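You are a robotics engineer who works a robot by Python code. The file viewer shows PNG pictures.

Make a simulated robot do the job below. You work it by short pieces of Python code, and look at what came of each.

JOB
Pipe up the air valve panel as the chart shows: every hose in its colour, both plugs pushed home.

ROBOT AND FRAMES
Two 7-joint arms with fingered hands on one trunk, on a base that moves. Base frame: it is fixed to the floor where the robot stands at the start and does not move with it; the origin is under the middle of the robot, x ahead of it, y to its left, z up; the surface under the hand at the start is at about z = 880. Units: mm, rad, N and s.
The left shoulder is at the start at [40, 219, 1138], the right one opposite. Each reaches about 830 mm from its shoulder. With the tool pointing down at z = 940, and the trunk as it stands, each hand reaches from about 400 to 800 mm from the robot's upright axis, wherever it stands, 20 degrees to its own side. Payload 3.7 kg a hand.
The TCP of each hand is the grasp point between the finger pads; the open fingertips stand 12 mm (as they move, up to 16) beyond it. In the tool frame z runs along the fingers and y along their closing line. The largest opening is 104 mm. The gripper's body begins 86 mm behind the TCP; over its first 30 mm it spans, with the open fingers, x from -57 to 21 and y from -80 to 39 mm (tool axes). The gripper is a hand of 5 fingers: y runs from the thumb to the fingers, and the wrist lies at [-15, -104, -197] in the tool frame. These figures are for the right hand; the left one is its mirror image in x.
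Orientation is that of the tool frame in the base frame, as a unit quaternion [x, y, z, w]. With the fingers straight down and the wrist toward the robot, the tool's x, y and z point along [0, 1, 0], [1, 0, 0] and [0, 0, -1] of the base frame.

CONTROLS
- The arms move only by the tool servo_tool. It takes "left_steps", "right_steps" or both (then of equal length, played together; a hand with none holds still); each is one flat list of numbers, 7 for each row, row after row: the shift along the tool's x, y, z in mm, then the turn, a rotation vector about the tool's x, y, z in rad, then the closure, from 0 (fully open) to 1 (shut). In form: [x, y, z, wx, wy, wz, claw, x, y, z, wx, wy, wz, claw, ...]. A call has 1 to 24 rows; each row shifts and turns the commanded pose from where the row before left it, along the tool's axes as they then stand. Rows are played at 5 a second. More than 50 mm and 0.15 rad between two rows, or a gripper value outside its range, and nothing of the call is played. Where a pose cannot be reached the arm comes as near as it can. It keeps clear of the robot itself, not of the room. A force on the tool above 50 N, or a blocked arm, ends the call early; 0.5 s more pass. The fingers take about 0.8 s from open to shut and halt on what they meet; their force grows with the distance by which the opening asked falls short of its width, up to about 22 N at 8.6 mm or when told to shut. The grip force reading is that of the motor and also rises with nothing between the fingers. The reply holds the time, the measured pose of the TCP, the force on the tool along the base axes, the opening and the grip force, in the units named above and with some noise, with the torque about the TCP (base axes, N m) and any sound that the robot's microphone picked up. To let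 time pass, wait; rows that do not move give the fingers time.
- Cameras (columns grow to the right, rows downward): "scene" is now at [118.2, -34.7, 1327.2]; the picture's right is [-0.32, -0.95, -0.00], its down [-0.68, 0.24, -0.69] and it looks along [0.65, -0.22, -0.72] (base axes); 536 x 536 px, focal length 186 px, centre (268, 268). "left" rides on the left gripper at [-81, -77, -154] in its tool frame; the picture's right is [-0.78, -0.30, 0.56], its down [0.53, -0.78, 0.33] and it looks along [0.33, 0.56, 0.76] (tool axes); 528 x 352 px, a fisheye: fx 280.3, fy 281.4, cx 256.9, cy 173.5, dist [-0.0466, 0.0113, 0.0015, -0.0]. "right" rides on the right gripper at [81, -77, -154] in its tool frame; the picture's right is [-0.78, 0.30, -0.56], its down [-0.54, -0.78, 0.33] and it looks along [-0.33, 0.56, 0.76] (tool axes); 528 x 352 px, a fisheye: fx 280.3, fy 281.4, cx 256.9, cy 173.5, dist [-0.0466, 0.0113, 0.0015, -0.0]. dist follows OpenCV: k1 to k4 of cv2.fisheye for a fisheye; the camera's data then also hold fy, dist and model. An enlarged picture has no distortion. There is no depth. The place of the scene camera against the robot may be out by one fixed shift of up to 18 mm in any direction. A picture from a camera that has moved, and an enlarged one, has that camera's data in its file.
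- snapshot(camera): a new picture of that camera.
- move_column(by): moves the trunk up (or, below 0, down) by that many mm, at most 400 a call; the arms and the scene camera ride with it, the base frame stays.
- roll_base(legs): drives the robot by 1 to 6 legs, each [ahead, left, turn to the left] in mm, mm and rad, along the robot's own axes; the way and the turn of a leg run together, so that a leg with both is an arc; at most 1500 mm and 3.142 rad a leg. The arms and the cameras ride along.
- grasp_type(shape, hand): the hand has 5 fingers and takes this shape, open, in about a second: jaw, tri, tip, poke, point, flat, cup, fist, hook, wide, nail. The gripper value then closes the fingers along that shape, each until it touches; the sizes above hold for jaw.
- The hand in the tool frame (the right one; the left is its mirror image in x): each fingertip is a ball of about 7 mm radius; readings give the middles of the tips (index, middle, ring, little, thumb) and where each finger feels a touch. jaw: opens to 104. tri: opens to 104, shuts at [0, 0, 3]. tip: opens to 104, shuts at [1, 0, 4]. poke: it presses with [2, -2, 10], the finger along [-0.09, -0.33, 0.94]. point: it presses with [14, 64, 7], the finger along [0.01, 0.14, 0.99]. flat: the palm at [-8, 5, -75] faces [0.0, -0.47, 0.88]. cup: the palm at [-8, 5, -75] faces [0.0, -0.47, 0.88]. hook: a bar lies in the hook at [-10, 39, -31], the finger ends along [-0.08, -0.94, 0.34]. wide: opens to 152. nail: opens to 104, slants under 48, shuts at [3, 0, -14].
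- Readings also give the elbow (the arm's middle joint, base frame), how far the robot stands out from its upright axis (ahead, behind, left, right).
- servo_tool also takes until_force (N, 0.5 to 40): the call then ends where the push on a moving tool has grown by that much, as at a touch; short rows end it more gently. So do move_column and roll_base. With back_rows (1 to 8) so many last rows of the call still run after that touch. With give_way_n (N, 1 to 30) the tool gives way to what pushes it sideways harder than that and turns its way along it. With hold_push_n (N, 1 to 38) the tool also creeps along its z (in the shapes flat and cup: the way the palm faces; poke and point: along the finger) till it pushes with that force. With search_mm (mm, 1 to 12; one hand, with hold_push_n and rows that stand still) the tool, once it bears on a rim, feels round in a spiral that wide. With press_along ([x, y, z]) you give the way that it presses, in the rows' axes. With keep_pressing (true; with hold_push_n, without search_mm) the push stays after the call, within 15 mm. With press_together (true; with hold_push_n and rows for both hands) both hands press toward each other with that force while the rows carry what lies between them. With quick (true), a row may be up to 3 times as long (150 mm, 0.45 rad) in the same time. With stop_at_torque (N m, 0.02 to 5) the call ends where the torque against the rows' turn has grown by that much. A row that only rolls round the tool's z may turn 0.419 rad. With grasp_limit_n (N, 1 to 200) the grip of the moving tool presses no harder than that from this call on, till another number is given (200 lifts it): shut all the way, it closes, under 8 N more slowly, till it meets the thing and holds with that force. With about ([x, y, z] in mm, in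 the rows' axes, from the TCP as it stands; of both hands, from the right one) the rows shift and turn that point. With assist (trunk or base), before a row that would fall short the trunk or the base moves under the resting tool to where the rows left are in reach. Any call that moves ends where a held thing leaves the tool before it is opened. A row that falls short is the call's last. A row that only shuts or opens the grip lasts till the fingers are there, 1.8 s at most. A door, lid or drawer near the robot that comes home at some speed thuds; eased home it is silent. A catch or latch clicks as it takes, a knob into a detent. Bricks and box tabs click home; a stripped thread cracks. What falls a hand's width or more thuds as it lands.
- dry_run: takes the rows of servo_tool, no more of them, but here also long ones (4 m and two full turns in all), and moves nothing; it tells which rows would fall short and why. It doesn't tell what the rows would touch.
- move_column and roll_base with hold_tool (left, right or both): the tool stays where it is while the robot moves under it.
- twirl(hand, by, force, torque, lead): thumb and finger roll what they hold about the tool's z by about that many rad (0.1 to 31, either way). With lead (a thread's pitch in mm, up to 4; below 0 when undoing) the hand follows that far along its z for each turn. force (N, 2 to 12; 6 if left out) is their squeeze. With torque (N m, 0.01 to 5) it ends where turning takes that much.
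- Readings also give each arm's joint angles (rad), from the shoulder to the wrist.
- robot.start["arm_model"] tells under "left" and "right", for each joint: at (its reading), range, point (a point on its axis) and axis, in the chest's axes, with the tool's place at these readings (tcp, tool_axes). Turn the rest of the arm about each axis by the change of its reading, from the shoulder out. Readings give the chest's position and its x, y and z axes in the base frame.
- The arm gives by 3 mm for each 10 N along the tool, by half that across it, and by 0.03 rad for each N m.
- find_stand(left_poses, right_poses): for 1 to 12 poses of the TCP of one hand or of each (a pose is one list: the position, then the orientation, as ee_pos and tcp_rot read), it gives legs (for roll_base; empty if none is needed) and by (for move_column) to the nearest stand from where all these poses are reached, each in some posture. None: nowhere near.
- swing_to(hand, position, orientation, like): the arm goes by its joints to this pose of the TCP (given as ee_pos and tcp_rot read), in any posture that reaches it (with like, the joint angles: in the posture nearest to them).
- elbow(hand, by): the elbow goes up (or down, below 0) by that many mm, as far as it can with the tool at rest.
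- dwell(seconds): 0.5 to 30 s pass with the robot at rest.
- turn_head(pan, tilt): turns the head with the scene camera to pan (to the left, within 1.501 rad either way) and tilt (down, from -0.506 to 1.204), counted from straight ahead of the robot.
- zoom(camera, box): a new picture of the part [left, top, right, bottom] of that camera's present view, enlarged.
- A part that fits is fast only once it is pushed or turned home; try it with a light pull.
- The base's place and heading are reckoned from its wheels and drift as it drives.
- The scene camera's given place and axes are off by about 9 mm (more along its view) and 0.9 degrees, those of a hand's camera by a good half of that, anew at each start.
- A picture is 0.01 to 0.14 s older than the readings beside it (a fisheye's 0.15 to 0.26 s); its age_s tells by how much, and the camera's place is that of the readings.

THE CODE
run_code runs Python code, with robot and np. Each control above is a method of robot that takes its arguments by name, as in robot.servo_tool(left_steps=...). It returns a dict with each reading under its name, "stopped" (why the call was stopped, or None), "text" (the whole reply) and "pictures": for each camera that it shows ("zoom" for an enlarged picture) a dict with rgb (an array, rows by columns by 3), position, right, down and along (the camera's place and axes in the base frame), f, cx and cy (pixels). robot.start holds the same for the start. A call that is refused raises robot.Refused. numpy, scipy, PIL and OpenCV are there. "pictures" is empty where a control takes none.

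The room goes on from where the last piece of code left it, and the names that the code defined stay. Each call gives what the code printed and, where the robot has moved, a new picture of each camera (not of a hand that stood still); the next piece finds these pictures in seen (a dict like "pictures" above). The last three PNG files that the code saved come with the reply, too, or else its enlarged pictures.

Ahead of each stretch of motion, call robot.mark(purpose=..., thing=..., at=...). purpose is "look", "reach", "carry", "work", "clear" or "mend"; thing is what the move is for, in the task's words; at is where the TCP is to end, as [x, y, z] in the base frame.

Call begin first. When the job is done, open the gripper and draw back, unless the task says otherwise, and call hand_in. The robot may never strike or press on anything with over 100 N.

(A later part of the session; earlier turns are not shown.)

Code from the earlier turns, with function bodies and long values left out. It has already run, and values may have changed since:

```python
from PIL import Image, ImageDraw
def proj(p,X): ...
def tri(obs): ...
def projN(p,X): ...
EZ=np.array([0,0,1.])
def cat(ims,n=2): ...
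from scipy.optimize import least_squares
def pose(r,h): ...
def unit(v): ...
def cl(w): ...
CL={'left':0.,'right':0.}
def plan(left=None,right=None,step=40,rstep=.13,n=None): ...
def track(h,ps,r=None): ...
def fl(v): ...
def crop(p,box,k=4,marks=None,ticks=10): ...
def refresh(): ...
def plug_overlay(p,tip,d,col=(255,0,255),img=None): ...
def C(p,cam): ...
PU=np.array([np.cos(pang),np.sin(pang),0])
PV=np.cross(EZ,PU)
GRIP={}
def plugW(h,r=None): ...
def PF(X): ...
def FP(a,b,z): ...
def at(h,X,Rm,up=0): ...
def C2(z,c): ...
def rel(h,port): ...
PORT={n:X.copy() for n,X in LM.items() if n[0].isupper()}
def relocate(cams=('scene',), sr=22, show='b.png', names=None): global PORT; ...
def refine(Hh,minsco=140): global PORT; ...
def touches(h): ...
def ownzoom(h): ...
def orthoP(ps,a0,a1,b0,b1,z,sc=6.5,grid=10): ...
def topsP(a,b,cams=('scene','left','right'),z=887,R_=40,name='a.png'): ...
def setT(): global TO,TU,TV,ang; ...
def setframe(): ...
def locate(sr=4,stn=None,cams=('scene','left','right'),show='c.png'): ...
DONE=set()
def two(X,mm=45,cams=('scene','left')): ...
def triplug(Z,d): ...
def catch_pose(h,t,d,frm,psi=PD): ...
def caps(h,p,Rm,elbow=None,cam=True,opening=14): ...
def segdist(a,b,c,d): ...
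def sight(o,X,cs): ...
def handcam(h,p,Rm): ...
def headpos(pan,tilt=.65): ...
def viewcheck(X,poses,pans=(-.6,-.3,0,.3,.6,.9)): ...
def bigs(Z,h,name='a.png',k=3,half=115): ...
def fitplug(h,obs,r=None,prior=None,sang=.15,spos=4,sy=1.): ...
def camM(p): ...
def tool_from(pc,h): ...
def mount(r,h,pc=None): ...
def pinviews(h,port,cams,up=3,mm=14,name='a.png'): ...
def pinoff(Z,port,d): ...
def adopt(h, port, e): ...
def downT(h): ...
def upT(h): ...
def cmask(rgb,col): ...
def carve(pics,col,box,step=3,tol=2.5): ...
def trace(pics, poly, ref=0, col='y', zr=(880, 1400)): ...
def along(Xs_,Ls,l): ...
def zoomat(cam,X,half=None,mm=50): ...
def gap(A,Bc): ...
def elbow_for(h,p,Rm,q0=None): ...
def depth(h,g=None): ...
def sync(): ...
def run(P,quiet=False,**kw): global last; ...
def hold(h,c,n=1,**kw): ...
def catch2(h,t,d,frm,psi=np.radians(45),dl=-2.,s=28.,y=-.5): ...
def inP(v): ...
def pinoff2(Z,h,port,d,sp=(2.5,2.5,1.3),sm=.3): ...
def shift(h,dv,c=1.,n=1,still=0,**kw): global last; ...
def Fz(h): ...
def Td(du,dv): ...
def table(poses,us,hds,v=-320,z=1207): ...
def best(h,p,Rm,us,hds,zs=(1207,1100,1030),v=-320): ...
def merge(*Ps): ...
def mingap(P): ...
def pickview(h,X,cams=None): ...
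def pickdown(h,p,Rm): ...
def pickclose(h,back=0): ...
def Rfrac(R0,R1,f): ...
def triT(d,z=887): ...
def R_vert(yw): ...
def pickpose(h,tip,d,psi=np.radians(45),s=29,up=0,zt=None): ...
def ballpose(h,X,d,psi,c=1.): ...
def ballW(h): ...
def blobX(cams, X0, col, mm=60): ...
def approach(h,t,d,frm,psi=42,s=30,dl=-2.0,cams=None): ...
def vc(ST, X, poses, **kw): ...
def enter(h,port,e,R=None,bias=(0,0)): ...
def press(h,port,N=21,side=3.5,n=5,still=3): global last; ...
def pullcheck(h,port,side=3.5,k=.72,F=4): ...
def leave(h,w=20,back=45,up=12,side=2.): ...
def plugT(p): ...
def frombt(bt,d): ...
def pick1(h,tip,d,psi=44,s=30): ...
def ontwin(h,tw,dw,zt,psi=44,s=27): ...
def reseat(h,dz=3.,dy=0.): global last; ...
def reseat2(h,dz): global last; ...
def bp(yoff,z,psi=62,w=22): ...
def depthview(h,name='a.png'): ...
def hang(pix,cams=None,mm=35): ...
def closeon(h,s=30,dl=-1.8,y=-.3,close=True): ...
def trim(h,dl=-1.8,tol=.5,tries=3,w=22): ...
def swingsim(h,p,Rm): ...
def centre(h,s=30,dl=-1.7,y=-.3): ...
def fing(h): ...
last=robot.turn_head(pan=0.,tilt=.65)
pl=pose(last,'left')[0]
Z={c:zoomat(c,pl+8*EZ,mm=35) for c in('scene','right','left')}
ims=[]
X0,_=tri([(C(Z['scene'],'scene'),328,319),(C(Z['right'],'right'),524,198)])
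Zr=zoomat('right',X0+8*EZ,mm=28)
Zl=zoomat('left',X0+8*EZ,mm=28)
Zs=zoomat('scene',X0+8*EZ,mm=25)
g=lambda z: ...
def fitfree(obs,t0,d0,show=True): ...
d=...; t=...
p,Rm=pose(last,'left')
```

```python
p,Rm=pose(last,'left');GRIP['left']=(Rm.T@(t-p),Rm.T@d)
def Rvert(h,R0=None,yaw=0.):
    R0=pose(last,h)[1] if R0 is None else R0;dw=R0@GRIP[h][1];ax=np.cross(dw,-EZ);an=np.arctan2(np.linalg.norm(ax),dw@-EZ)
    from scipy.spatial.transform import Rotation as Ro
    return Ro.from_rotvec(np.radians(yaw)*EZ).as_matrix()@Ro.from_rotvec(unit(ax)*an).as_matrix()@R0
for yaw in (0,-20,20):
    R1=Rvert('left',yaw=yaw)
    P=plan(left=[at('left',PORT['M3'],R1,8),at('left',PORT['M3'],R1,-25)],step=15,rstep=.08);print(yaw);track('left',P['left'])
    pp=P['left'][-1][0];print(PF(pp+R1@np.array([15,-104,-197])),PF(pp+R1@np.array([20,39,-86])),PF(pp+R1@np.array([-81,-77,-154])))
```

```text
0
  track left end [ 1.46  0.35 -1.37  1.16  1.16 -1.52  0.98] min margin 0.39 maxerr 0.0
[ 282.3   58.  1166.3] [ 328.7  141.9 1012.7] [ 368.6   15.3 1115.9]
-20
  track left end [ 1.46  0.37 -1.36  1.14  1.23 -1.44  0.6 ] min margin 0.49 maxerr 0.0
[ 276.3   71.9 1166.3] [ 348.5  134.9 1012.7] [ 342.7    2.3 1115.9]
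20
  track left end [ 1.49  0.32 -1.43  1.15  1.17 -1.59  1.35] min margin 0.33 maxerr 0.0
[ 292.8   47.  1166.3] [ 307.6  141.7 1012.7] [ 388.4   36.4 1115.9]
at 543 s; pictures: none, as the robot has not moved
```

```python
R1=Rvert('left',yaw=-12)
PR=plan(right=leave('right',w=20,back=50,up=15),step=25)
R0=pose(last,'left')[1]
PL=plan(left=[at('left',PORT['M3']+14*PU+6*PV,Rfrac(R0,R1,.45),13),at('left',PORT['M3'],R1,8)],step=15,rstep=.09)
P=merge(PL,PR);mingap(P);print(len(P['left']))
robot.mark(purpose='carry',thing='red plug to M3',at=fl(P['left'][-1][0]))
run(P);fing('left');rel('left','M3')
refresh();Z={c:zoomat(c,PORT['M3']+20*EZ,mm=30) for c in('scene','right','left')}
t,d=plugW('left')
cat([crop(g(z),(0,0,520,520),1,ticks=20) for z in Z.values()],3).save('a.png')
cat([plug_overlay(C(z,c),t,d) for c,z in Z.items()],3).save('b.png')
```

```text
min hand gap 71 at row 0
7
   left err [ 1.  -1.1 -0.4] rot 0.004
   right err [-0.2 -1.6 -0.2] rot 0.002
  left tips [-8.9, 3.4, 2.5] [9.1, 2.6, 2.7] [-2.4, 0.2, -0.7] touch [[-7.8, 6.4, -0.7], [4.1, 9.7, -2.3], None, None, None] w 0.1 ff 15.2 F [1.2, -0.3, 0.0]
   left M3 pin [ 0.9 -1.   7.6] tilt -0.2 0.1 F [ 1.2 -0.2  0. ]
at 545 s; pictures: scene, right, left, a.png, b.png
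```

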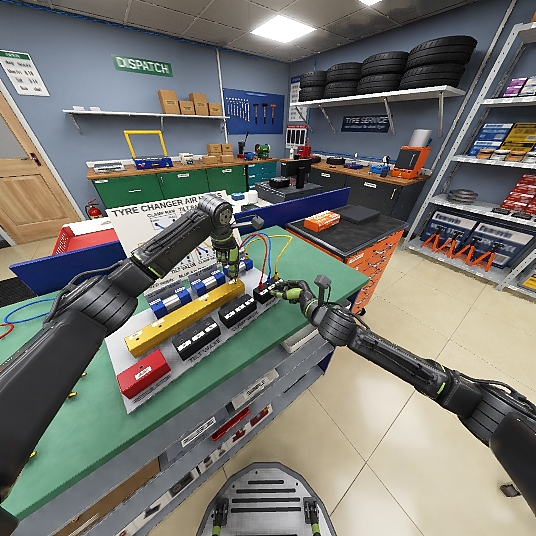

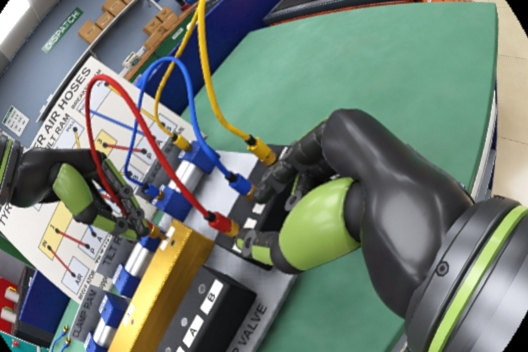

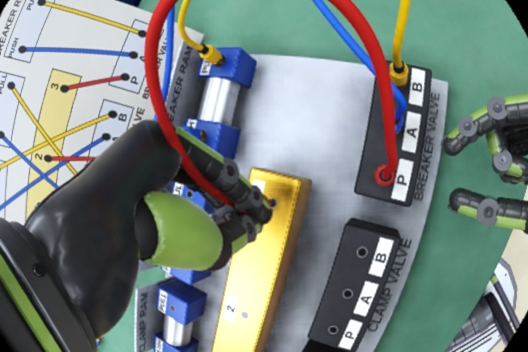

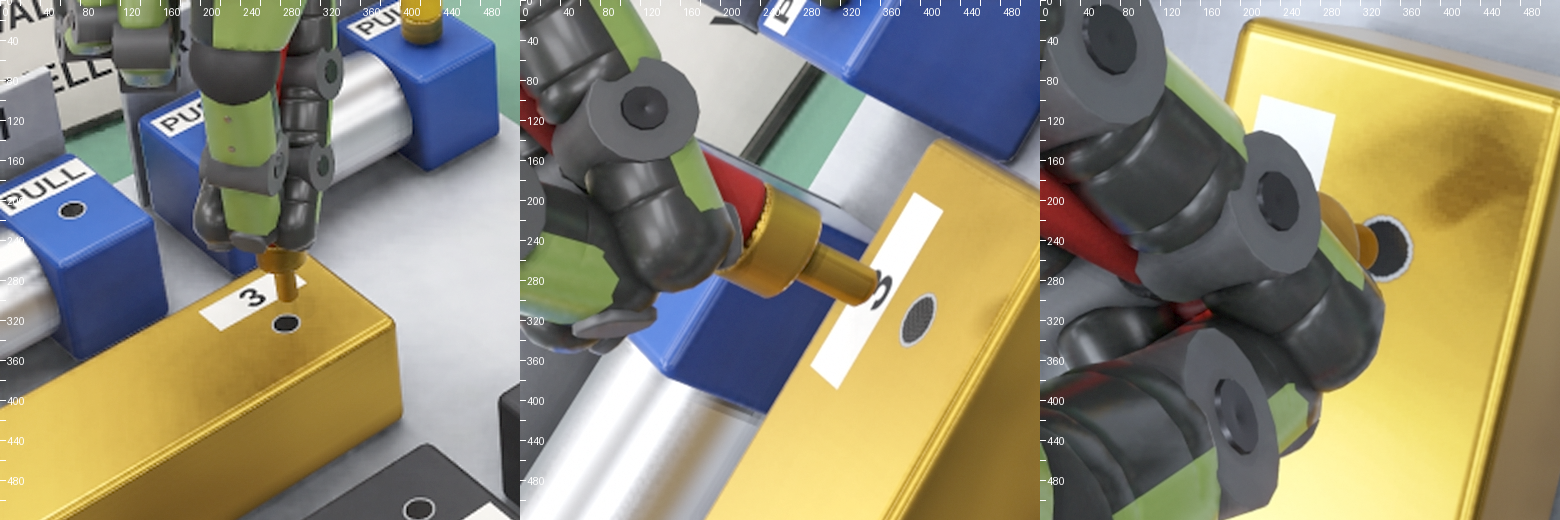

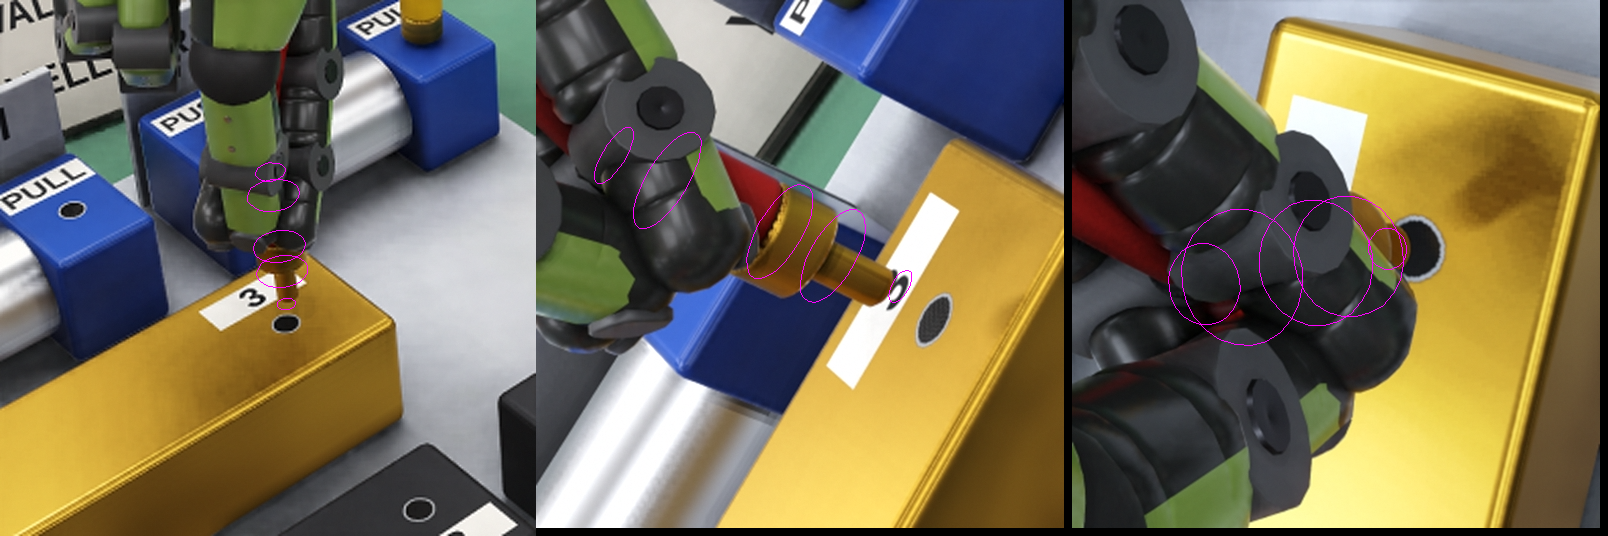

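```python
t,d=fitfree([(Z['scene'],'scene',0,(287.5,297),.5),(Z['right'],'right',0,(347,287),.5),(Z['left'],'left',0,(317,247),.7),(Z['right'],'right',12,(272,252),.5),(Z['right'],'right',21,(220,225),.5),(Z['scene'],'scene',12,(283,262),.7),(Z['left'],'left',12,(262,252),1.5)],t,d)
p,Rm=pose(last,'left');GRIP['left']=(Rm.T@(t-p),Rm.T@d);print(GRIP['left']);rel('left','M3')
e=pinoff2(Z,'left','M3',{'scene':((287.5,297),(286,323)),'right':((347,287),(398,320)),'left':((317,247),(343,247))},sm=.4)
cat([plug_overlay(C(z,c),t,d) for c,z in Z.items()],3).save('b.png')
```

```text
tip [319.2  79.4 941.8] dir [ 0.  -0.1 -1. ] res [ 0.1  0.2 -0.  -1.3 -0.3  1.8  0.9 -0.5 -0.2 -0.1 -0.7  0.5  0.4  1. ]
(array([-5.4, 21.1, 30.7]), array([-0.1,  0.3,  1. ]))
   left M3 pin [ 0.5 -2.7 11.3] tilt 0.5 -4.6 F [ 1.2 -0.2  0. ]
pin offset [ 1.1 -0.8  9.8] model [ 0.5 -2.7 11.3] res/sig [ 0.2  0.7 -1.1 -0.2 -1.5  0.3  1.   0.6  0. ] sd [0.2 0.4 0.5]
at 545 s; pictures: b.png
```

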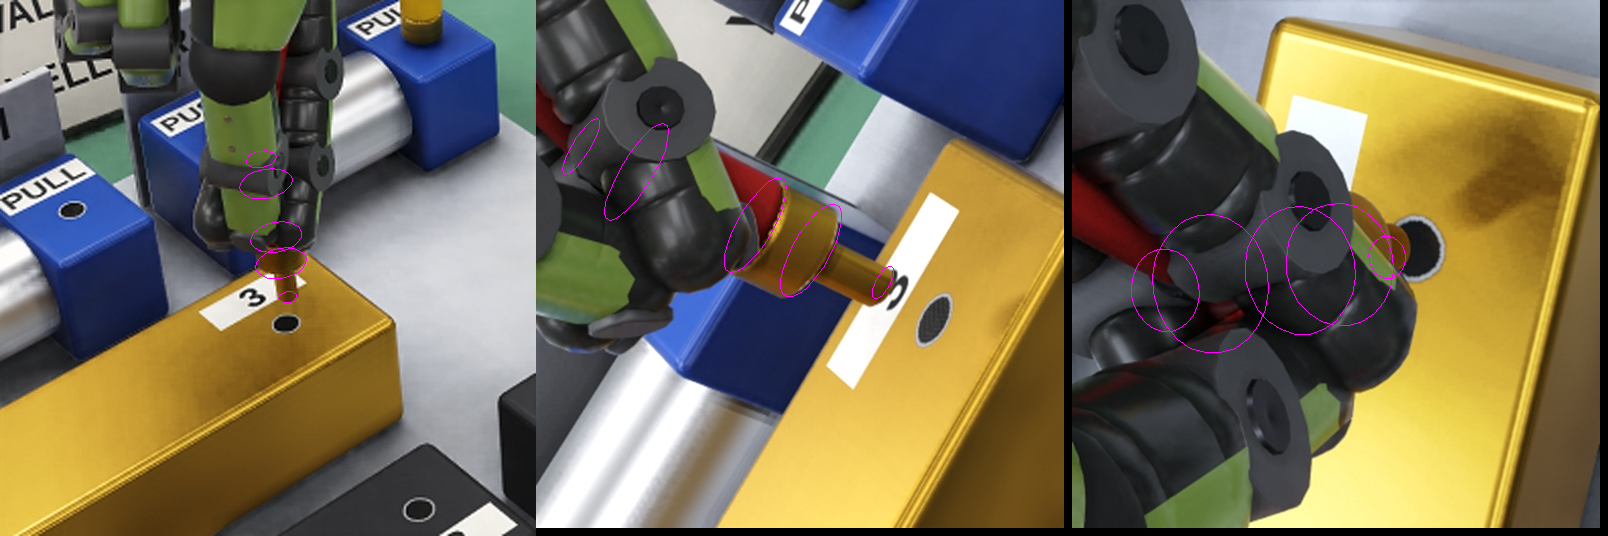

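```python
p,Rm=pose(last,'left');GRIP['left']=(GRIP['left'][0],unit(Rm.T@unit(d-EZ)))
adopt('left','M3',e)
enter('left','M3',e,R=Rvert('left'))
refresh();Z={c:zoomat(c,PORT['M3']+15*EZ,mm=26) for c in('scene','right','left')}
t,d=plugW('left')
cat([plug_overlay(C(g(z),c),t,d) for c,z in Z.items()],3).save('b.png')
```

```text
left M3 pin [0.2 0.3 3.8] tilt 0.1 -0.2 F [ 0.7 -0.4 -1.2]
  >> ["stopped in row 4 (left hand): the force on the tool changed by as much as was asked; the commanded pose now lies on the row's line, as far along as the tool got"]
   left M3 pin [-0.6 -1.8 -0.7] tilt 0.1 0.4 F [-1.3 -2.8 -1.4]
  left tips [-8.6, 0.9, 2.7] [10.4, -1.1, -0.7] [-0.2, 2.3, -0.6] touch [[-3.6, 11.5, -12.1], [5.8, 15.2, -3.8], None, None, None] w 0.1 ff 22.1 F [-1.5, -2.7, -1.4]
at 548 s; pictures: scene, left, b.png
```

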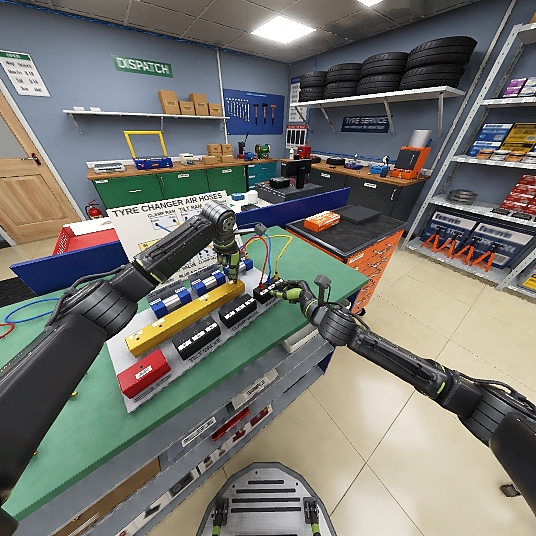

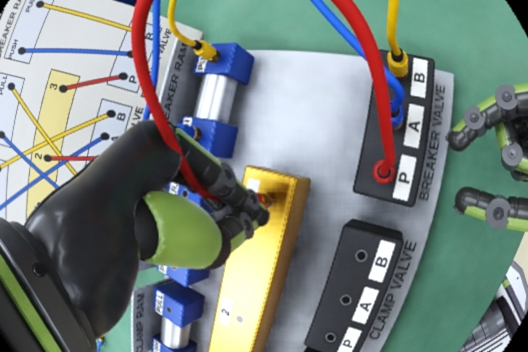

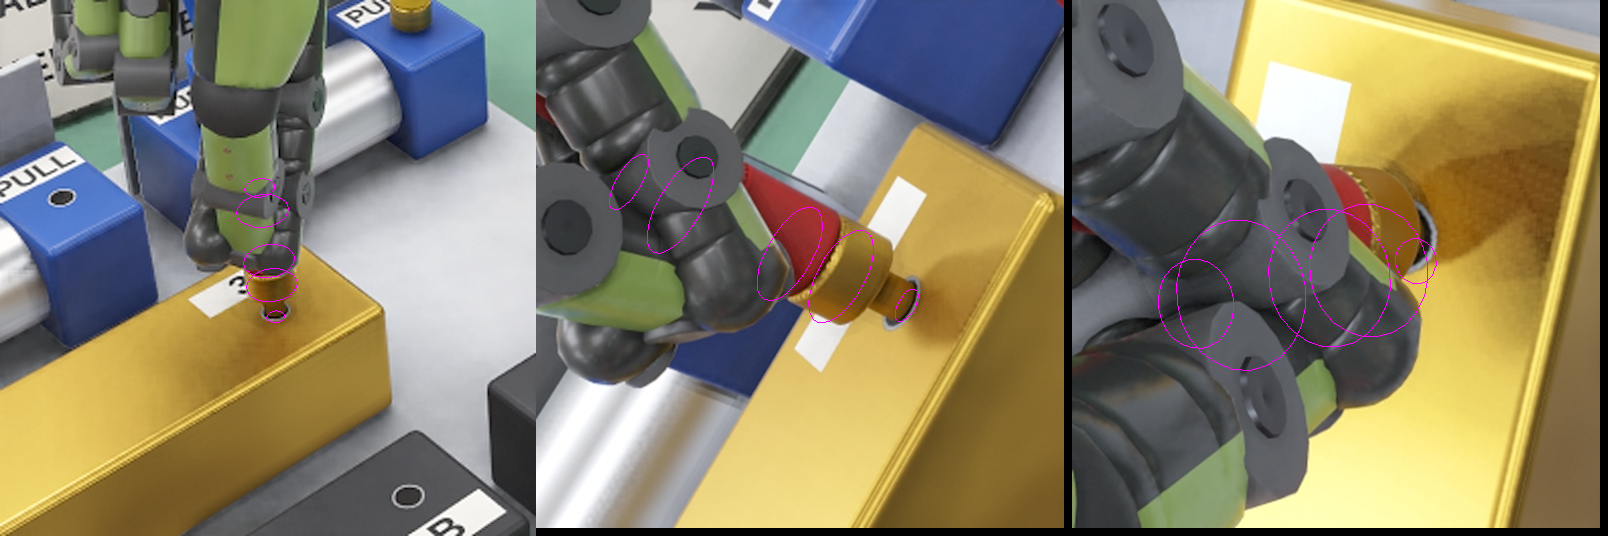

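```python
Zr=zoomat('right',PORT['M3']+20*EZ,mm=28);Zl=zoomat('left',PORT['M3']+15*EZ,mm=24)
cat([crop(g(Zr),(100,100,450,420),3,ticks=20),crop(g(Z['scene']),(210,220,340,340),7,ticks=10)],2).save('a.png')
crop(g(Zl),(150,100,450,400),3,ticks=20).save('c.png')
for z,c in((Zr,'right'),(Z['scene'],'scene'),(Zl,'left')): print([np.round(proj(C(z,c),PORT['M3']+k*EZ)) for k in(0,6,15,33)])
```

```text
[array([397., 309.]), array([364., 295.]), array([314., 272.]), array([208., 224.])]
[array([274., 311.]), array([272., 295.]), array([269., 271.]), array([262., 221.])]
[array([336., 253.]), array([312., 257.]), array([273., 263.]), array([187., 278.])]
at 548 s; pictures: c.png
```

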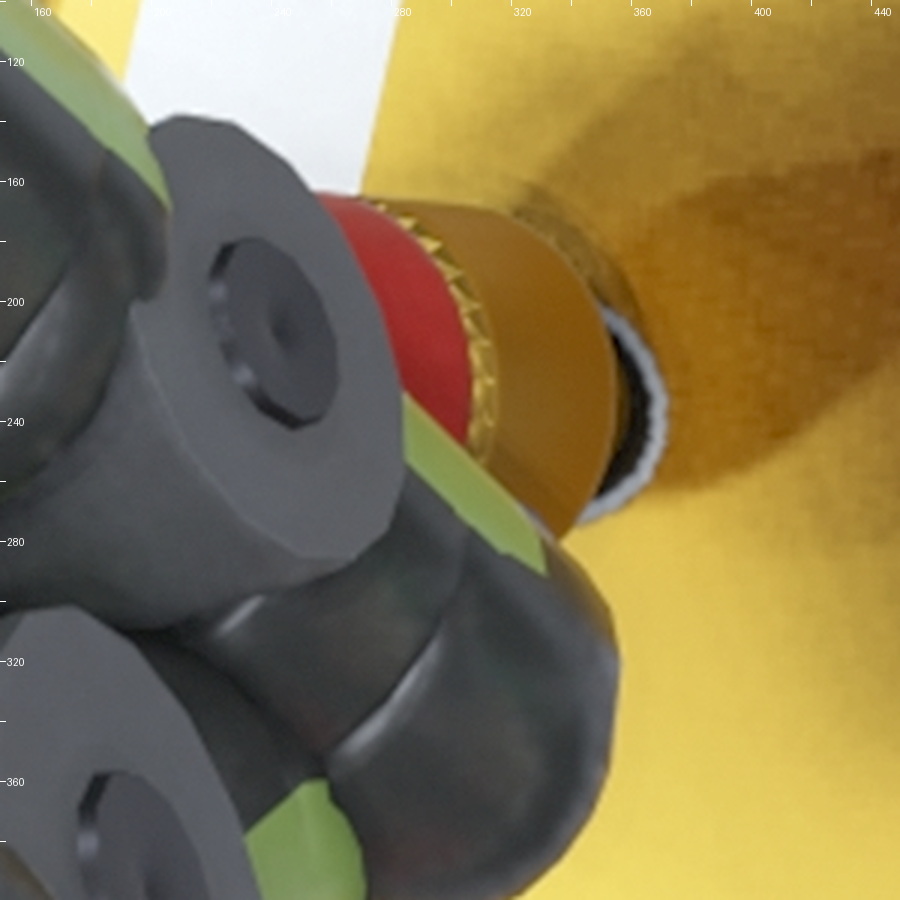

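View /workdir/runs/start0/a.png

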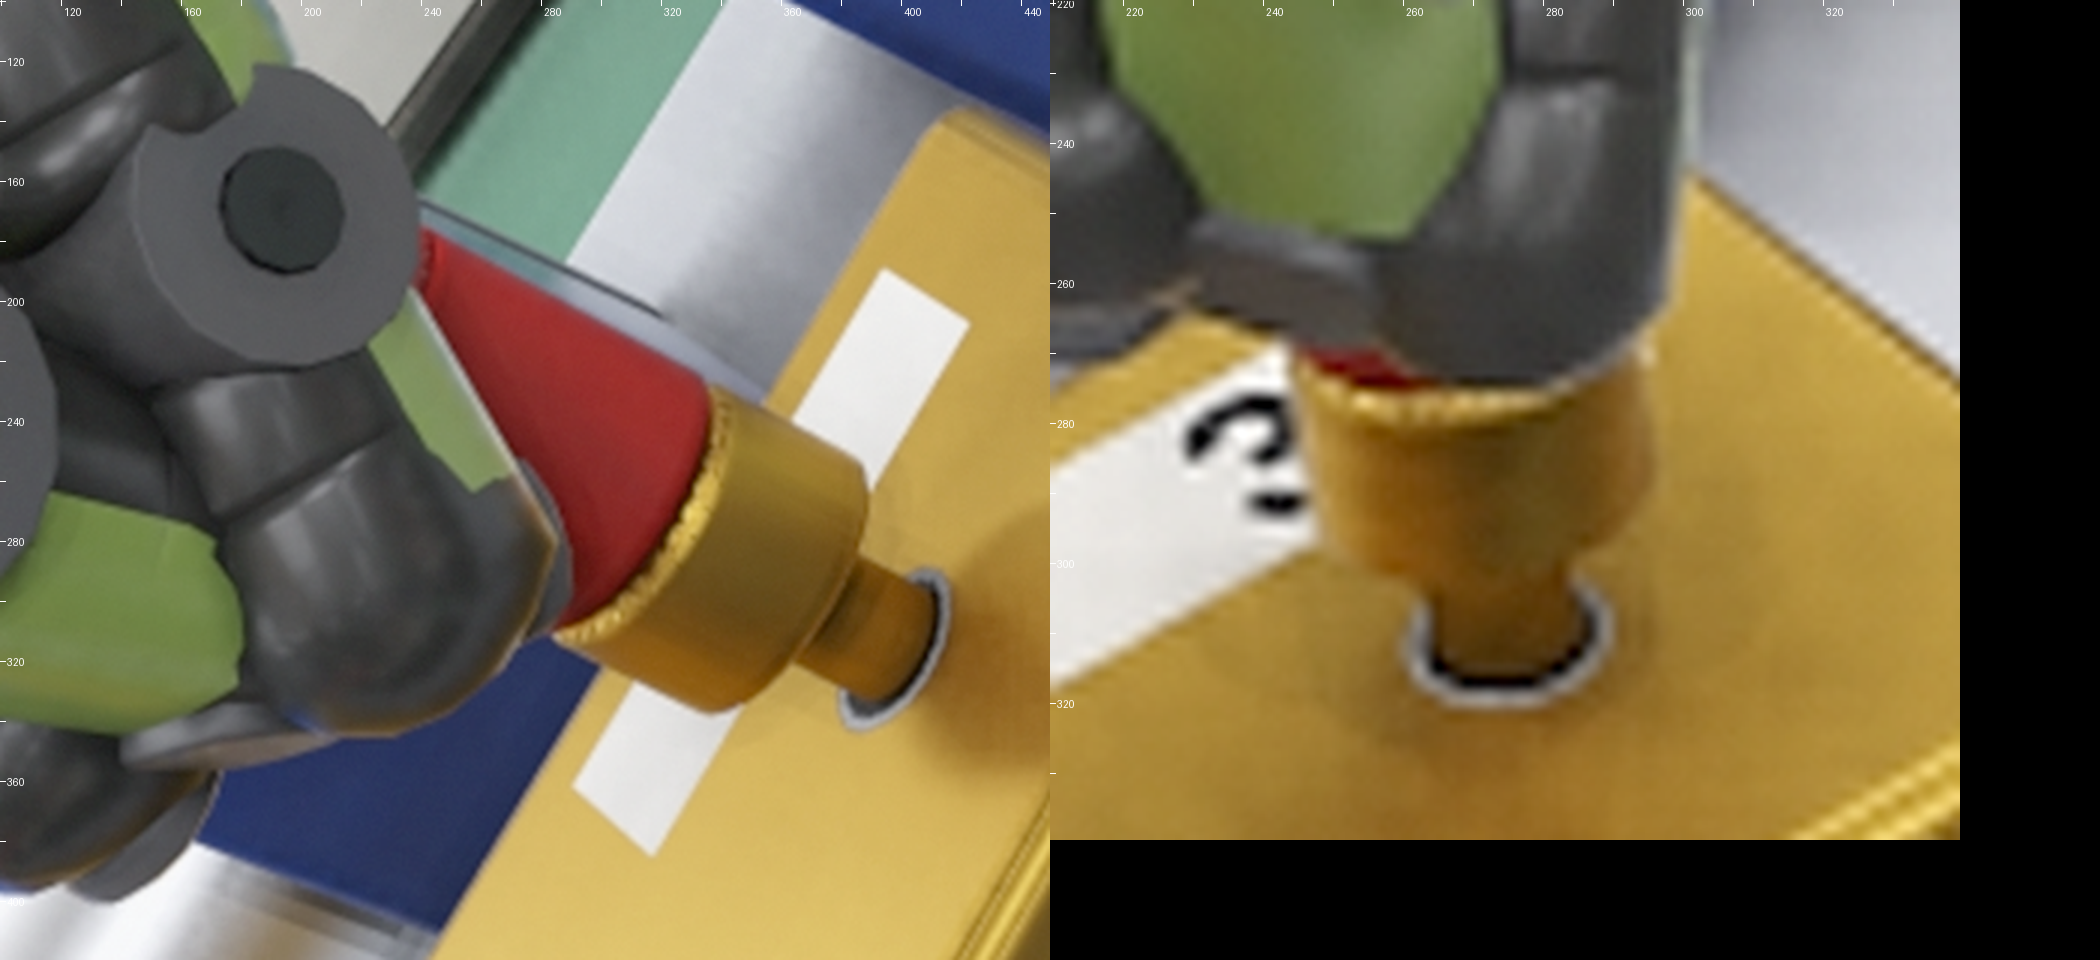

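```python
robot.mark(purpose='work',thing='red plug home in M3',at=fl(pose(last,'left')[0]-8*EZ))
ok=press('left','M3',N=10,side=2.5,n=3,still=2);print(ok)
refresh();Zr=zoomat('right',PORT['M3']+20*EZ,mm=28);Zs=zoomat('scene',PORT['M3']+20*EZ,mm=24);Zl=zoomat('left',PORT['M3']+15*EZ,mm=24)
cat([crop(g(z),(0,0,520,520),1,ticks=20) for z in (Zs,Zr,Zl)],3).save('a.png')
```

```text
>> []
   left M3 pin [-2.3 -1.8 -6. ] tilt 0.1 0.3 F [-1.8 -1.5  4.7]
  left tips [-10.3, -1.2, 3.2] [10.0, -6.0, -0.6] [-0.4, 5.5, -0.5] touch [None, [3.4, 12.5, -11.2], None, None, None] w 0.1 ff 22.5 F [-1.9, -1.4, 4.7]
False
at 549 s; pictures: scene, left, a.png
```

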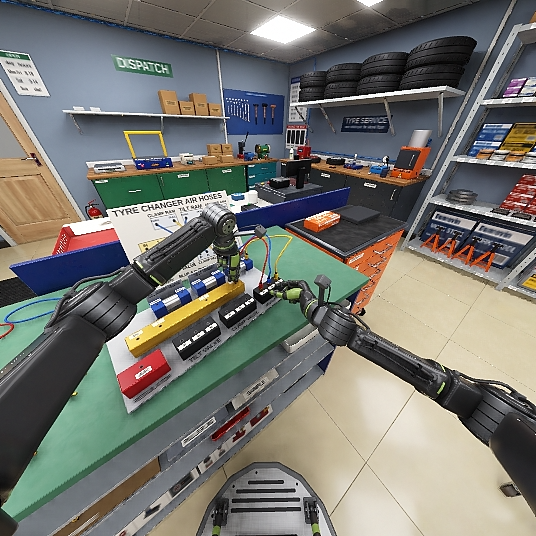

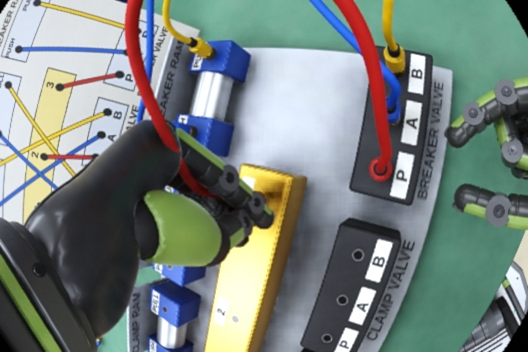

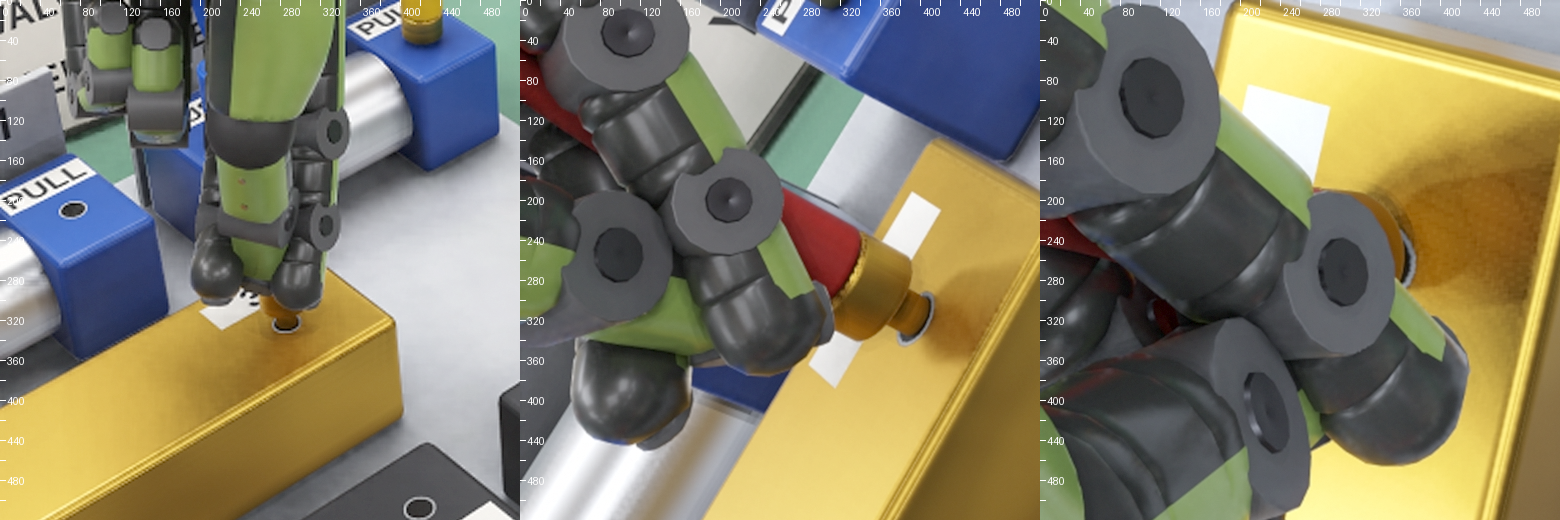

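```python
p,Rm=pose(last,'left');yh=unit(Rm[:,1]*[1,1,0])
robot.mark(purpose='mend',thing='red plug standing in M3',at=fl(p-7*yh+18*EZ))
run({'left':[(p-3*yh+2*EZ,Rm,1.),(p-5*yh+7*EZ,Rm,1.),(p-7*yh+12*EZ,Rm,1.),(p-7*yh+18*EZ,Rm,1.)]});fing('left')
def look3(X,mm=28,name='a.png',cams=('scene','right','left')):
    refresh();Z={c:zoomat(c,X,mm=mm) for c in cams}
    cat([crop(g(z),(0,0,520,520),1,ticks=20) for z in Z.values()],len(Z)).save(name);return Z
Z=look3(PORT['M3']+28*EZ,mm=35)
```

```text
left err [ 0.7  2.2 -3.1] rot 0.004
  left tips [-7.8, -1.1, 2.8] [10.7, -7.1, -2.0] [0.7, 6.9, -1.3] touch None w 0.1 ff 22.2 F [0.1, 0.4, 0.3]
at 556 s; pictures: scene, left, a.png
```

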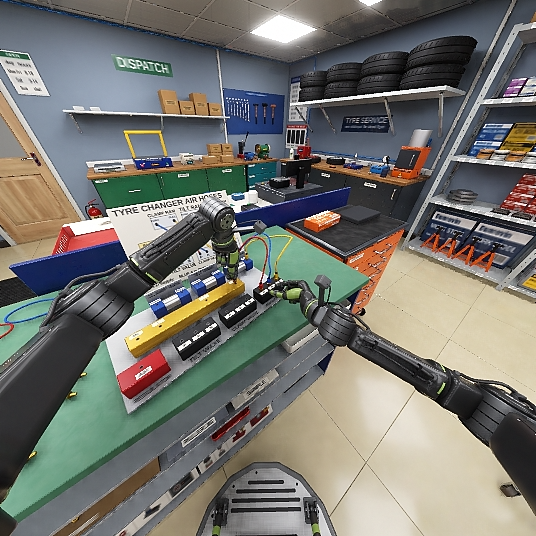

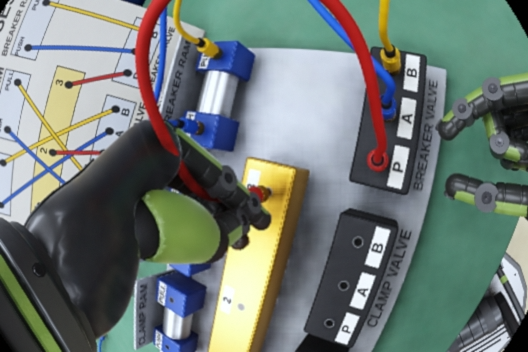

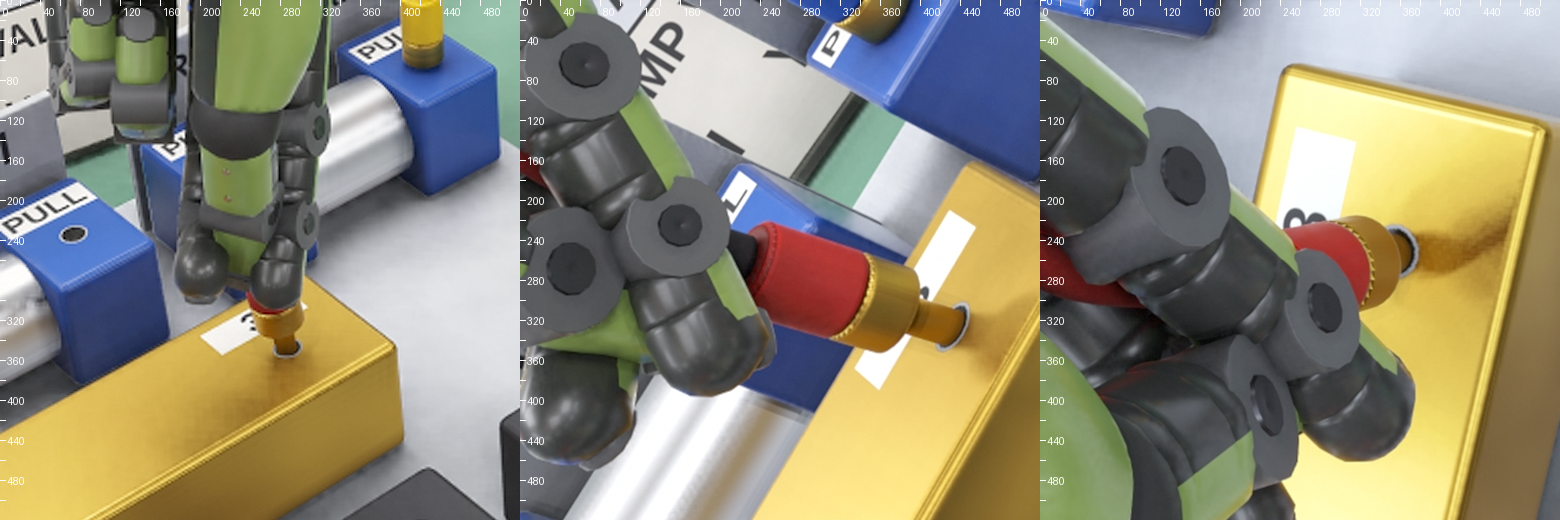

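```python
p,Rm=pose(last,'left')
robot.mark(purpose='mend',thing='red plug standing in M3',at=fl(p+4*yh-8*EZ))
run({'left':[(p+3*yh-2*EZ,Rm,1.),(p+4*yh-8*EZ,Rm,1.)]});fing('left')
Z=look3(PORT['M3']+28*EZ,mm=35)
p,Rm=pose(last,'left');print([np.round(PF(p+Rm@np.array(f))) for f in last['left_fingertips']])
```

```text
left err [ 0.  -0.9  0.5] rot 0.004
  left tips [-7.8, -1.1, 2.8] [10.7, -7.1, -2.0] [0.7, 6.9, -1.3] touch None w 0.1 ff 22.5 F [-0.5, 1.0, 3.1]
[array([309.,  66., 967.]), array([293.,  76., 974.]), array([ 301.,  100., 1034.]), array([ 293.,  110., 1040.]), array([309.,  78., 968.])]
at 563 s; pictures: scene, left, a.png
```

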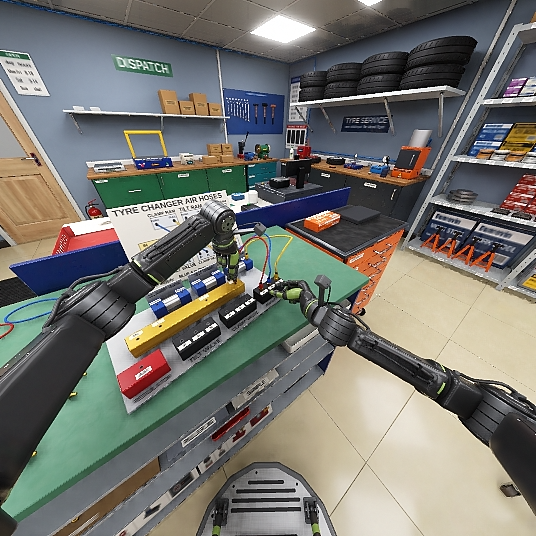

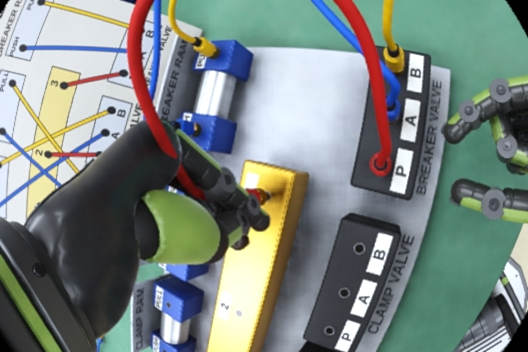

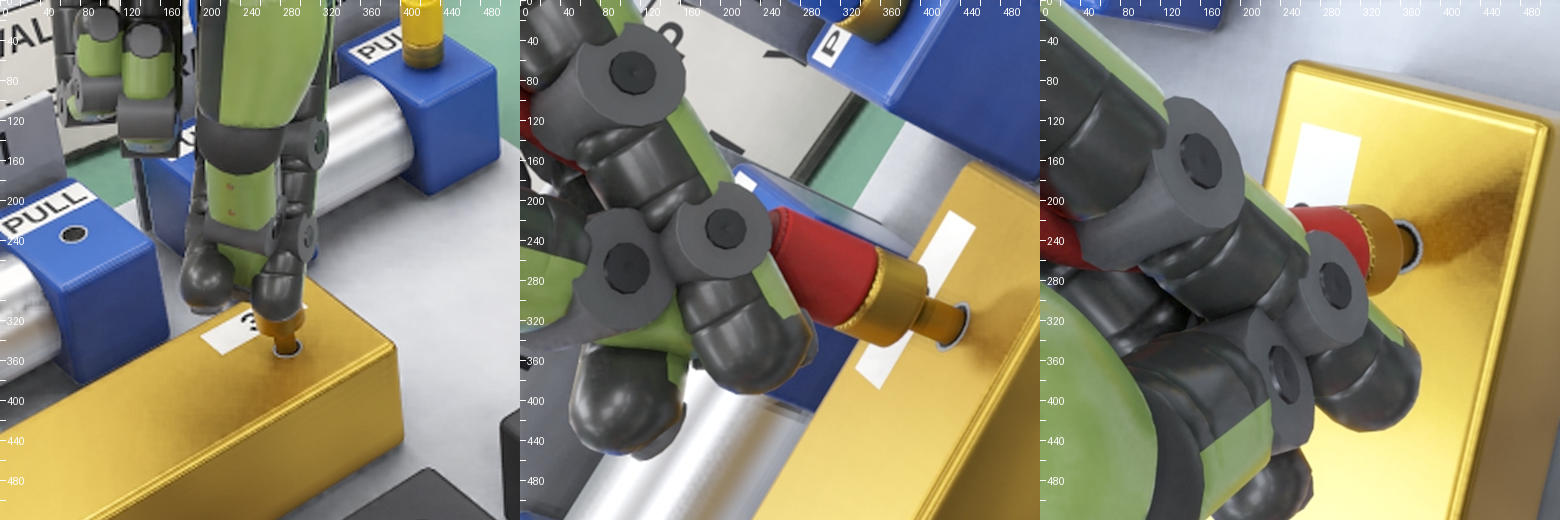

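```python
p,Rm=pose(last,'left')
robot.mark(purpose='mend',thing='red plug standing in M3',at=fl(p-20*yh+8*EZ))
run({'left':[(p-4*yh+1*EZ,Rm,1.),(p-9*yh+2*EZ,Rm,1.),(p-14*yh+4*EZ,Rm,1.),(p-18*yh+6*EZ,Rm,cl(10)),(p-20*yh+8*EZ,Rm,cl(14))]});fing('left')
Z=look3(PORT['M3']+35*EZ,mm=40)
p,Rm=pose(last,'left');print([np.round(PF(p+Rm@np.array(f))) for f in last['left_fingertips']])
```

```text
left err [-0.6  1.5  0.2] rot 0.003
  left tips [-8.0, 4.6, 0.3] [10.0, -1.5, -5.2] [0.1, 9.6, -5.8] touch None w 8.5 ff 0.1 F [-0.1, -0.2, -0.6]
[array([299.,  57., 975.]), array([283.,  67., 983.]), array([ 283.,   84., 1035.]), array([ 275.,   92., 1041.]), array([298.,  68., 980.])]
at 566 s; pictures: scene, left, a.png
```

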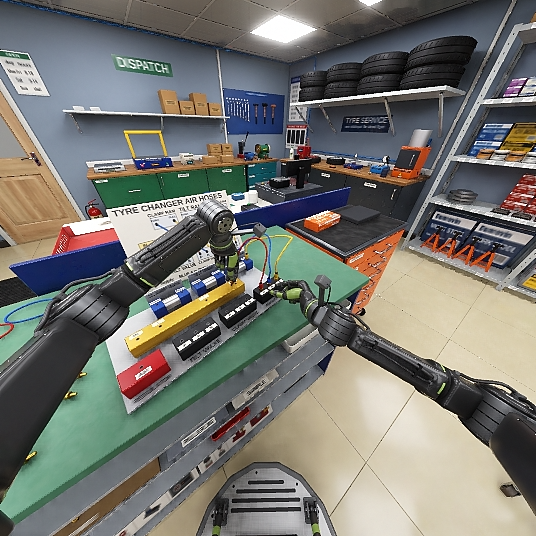

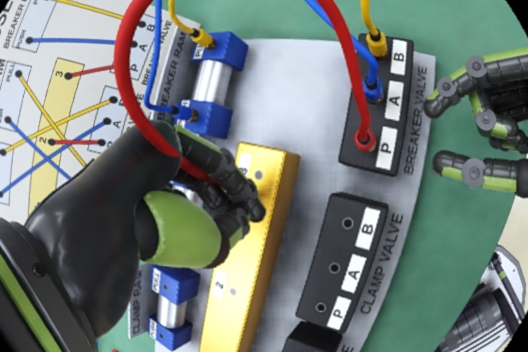

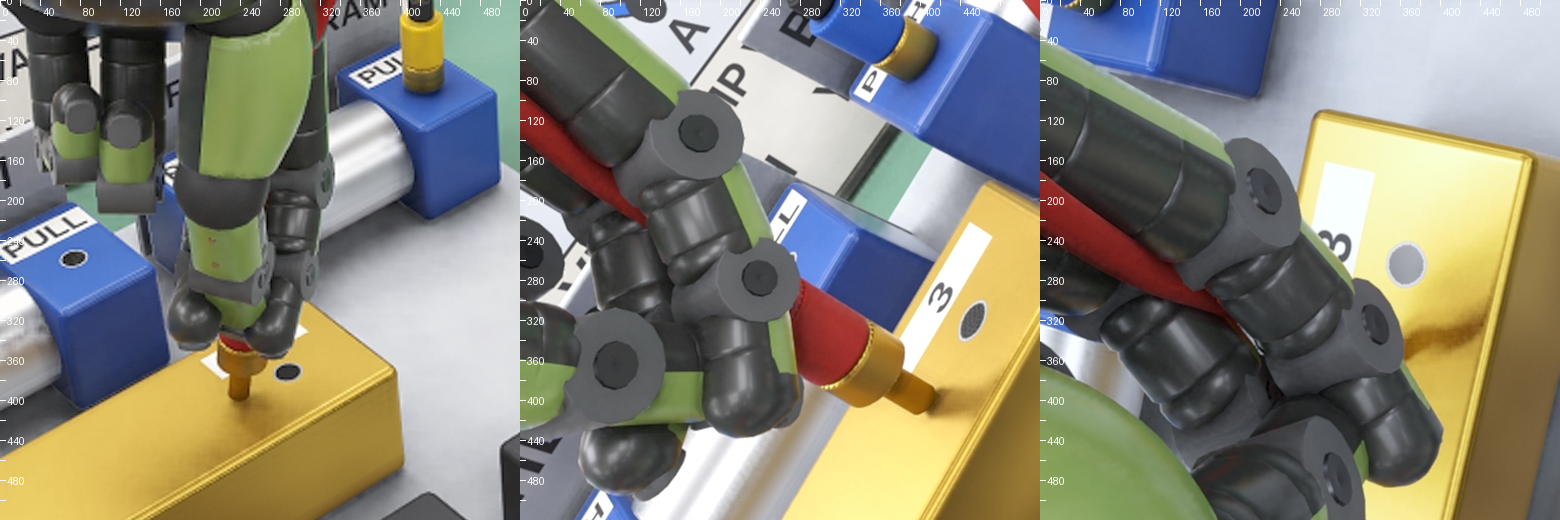

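```python
p,Rm=pose(last,'left');c=CL['left']
robot.mark(purpose='mend',thing='red hose for M3',at=fl(p+45*EZ+8*PU))
run({'left':[(p+12*EZ+2*PU,Rm,c),(p+28*EZ+5*PU,Rm,c),(p+45*EZ+8*PU,Rm,c),(p+45*EZ+8*PU,Rm,c)]});fing('left')
Z=look3(PORT['M3']+65*EZ-10*PU-10*PV,mm=60)
p,Rm=pose(last,'left');print([np.round(PF(p+Rm@np.array(f))) for f in last['left_fingertips']])
```

```text
left err [ 0.4 -2.  -0.5] rot 0.002
  left tips [-7.4, 11.8, 3.5] [7.9, 15.1, 3.9] [0.0, -15.0, 2.8] touch None w 14.1 ff 0.1 F [-0.3, 0.2, -0.1]
[array([ 311.,   60., 1015.]), array([ 302.,   73., 1014.]), array([ 290.,   82., 1078.]), array([ 284.,   90., 1086.]), array([ 288.,   47., 1024.])]
at 568 s; pictures: scene, left, a.png
```

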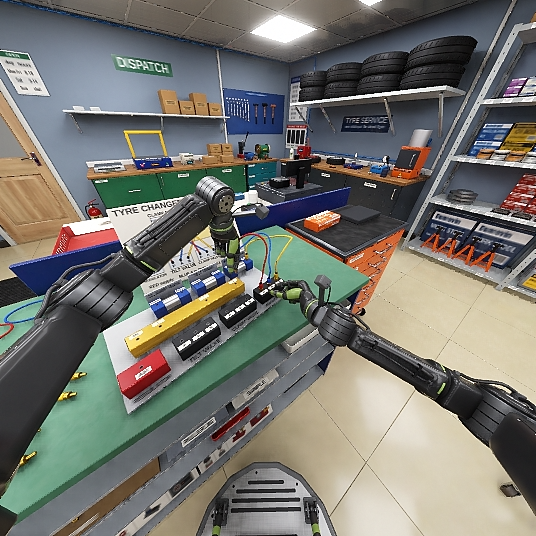

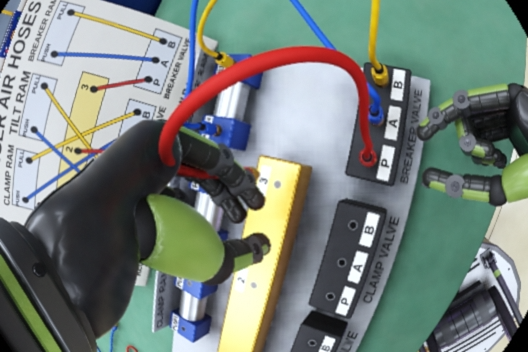

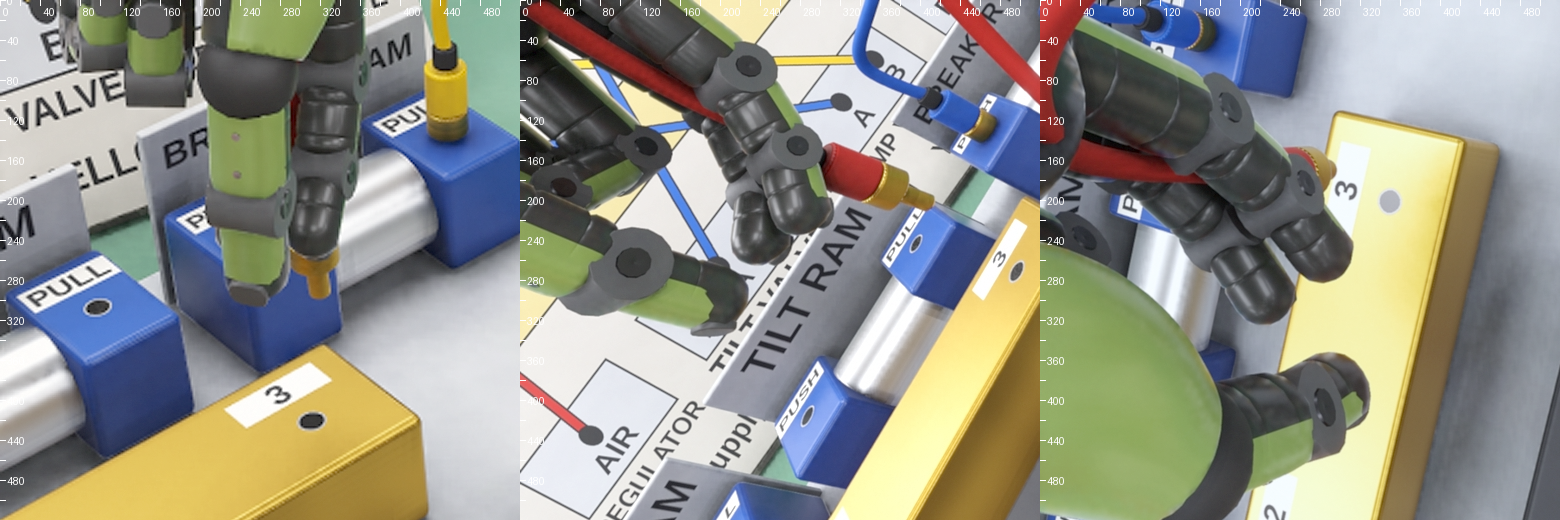

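```python
from scipy.interpolate import CubicSpline
from scipy import ndimage as ndi
import cv2
def cmask(rgb,col):
    hsv=cv2.cvtColor(np.ascontiguousarray(rgb),cv2.COLOR_RGB2HSV).astype(int);H,S,V=hsv[...,0],hsv[...,1],hsv[...,2]
    if col=='r': return((H<7)|(H>172))&(S>140)&(V>50)
    if col=='b': return(H>100)&(H<120)&(S>140)&(V>70)
    return(H>17)&(H<30)&(S>150)&(V>90)
def fithose(Z,K,col,fix=(0,),name='a.png',smooth=.02):
    K=np.array(K,float);n=len(K);tt=np.linspace(0,n-1,14*n)
    D={}
    for c,z in Z.items():
        m=cmask(z['rgb'],col);D[c]=(ndi.distance_transform_edt(~m)-ndi.distance_transform_edt(m)*.5,C(z,c))
    fr=[i for i in range(n) if i not in fix and i-n not in fix]
    def mk(x):
        k=K.copy();k[fr]+=x.reshape(-1,3);return k,CubicSpline(np.arange(n),k)(tt)
    def res(x):
        k,X=mk(x);o=[]
        for c,(dt,pc) in D.items():
            uv=projN(pc,X);sc=((X-pc['position'])@pc['along'])/pc['f']
            v=ndi.map_coordinates(dt,[uv[:,1],uv[:,0]],order=1,mode='nearest')*sc+1.5
            ins=(uv[:,0]>0)&(uv[:,1]>0)&(uv[:,0]<dt.shape[1])&(uv[:,1]<dt.shape[0]);o.append(np.maximum(v,0)*ins)
        L=np.linalg.norm(np.diff(k,axis=0),axis=1)
        return np.r_[np.concatenate(o),np.diff(L)*.3,x*.01,np.diff(k,3,axis=0).ravel()*smooth]
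    x=np.zeros(3*len(fr))
    for fs in(30,8,3): x=least_squares(res,x,loss='cauchy',f_scale=fs,diff_step=None,x_scale=5,max_nfev=60).x
    k,X=mk(x);s=np.r_[0,np.cumsum(np.linalg.norm(np.diff(X,axis=0),axis=1))];ims=[]
    for c,z in Z.items():
        im=Image.fromarray(z['rgb']).copy();ImageDraw.Draw(im).line([tuple(u) for u in projN(D[c][1],X)],fill='cyan');ims.append(im)
    cat(ims,len(ims)).save(name);return X,s
refresh();Z={c:zoomat(c,FP(335,40,1040),mm=120) for c in('scene','right','left')}
p,Rm=pose(last,'left')
K=[PORT['P3']+33*EZ,FP(361,0,1010),FP(361,15,1065),FP(350,45,1110),p+Rm@np.array([-28,10,-85]),p+Rm@np.array([-8,10,-55])]
HX,Hs=fithose(Z,K,'r')
for i in range(0,len(HX),7): print(int(Hs[i]),PF(HX[i]))
print('cam L',PF(p+Rm@np.array([-81,-77,-154])))
```

```text
0 [361.4   0.2 963.5]
26 [365.6  -1.4 989.2]
53 [ 371.5   -3.6 1015.9]
80 [ 377.5   -5.2 1042.1]
105 [ 382.    -5.2 1066.5]
126 [ 383.4   -2.7 1087.7]
144 [ 380.9    3.  1104.4]
160 [ 375.    11.4 1116.1]
175 [ 366.4   21.7 1122.5]
190 [ 356.6   33.1 1123.4]
205 [ 347.    44.4 1119.2]
221 [ 339.1   54.4 1110. ]
cam L [ 345.3  -20.9 1188.9]
at 568 s; pictures: a.png
```

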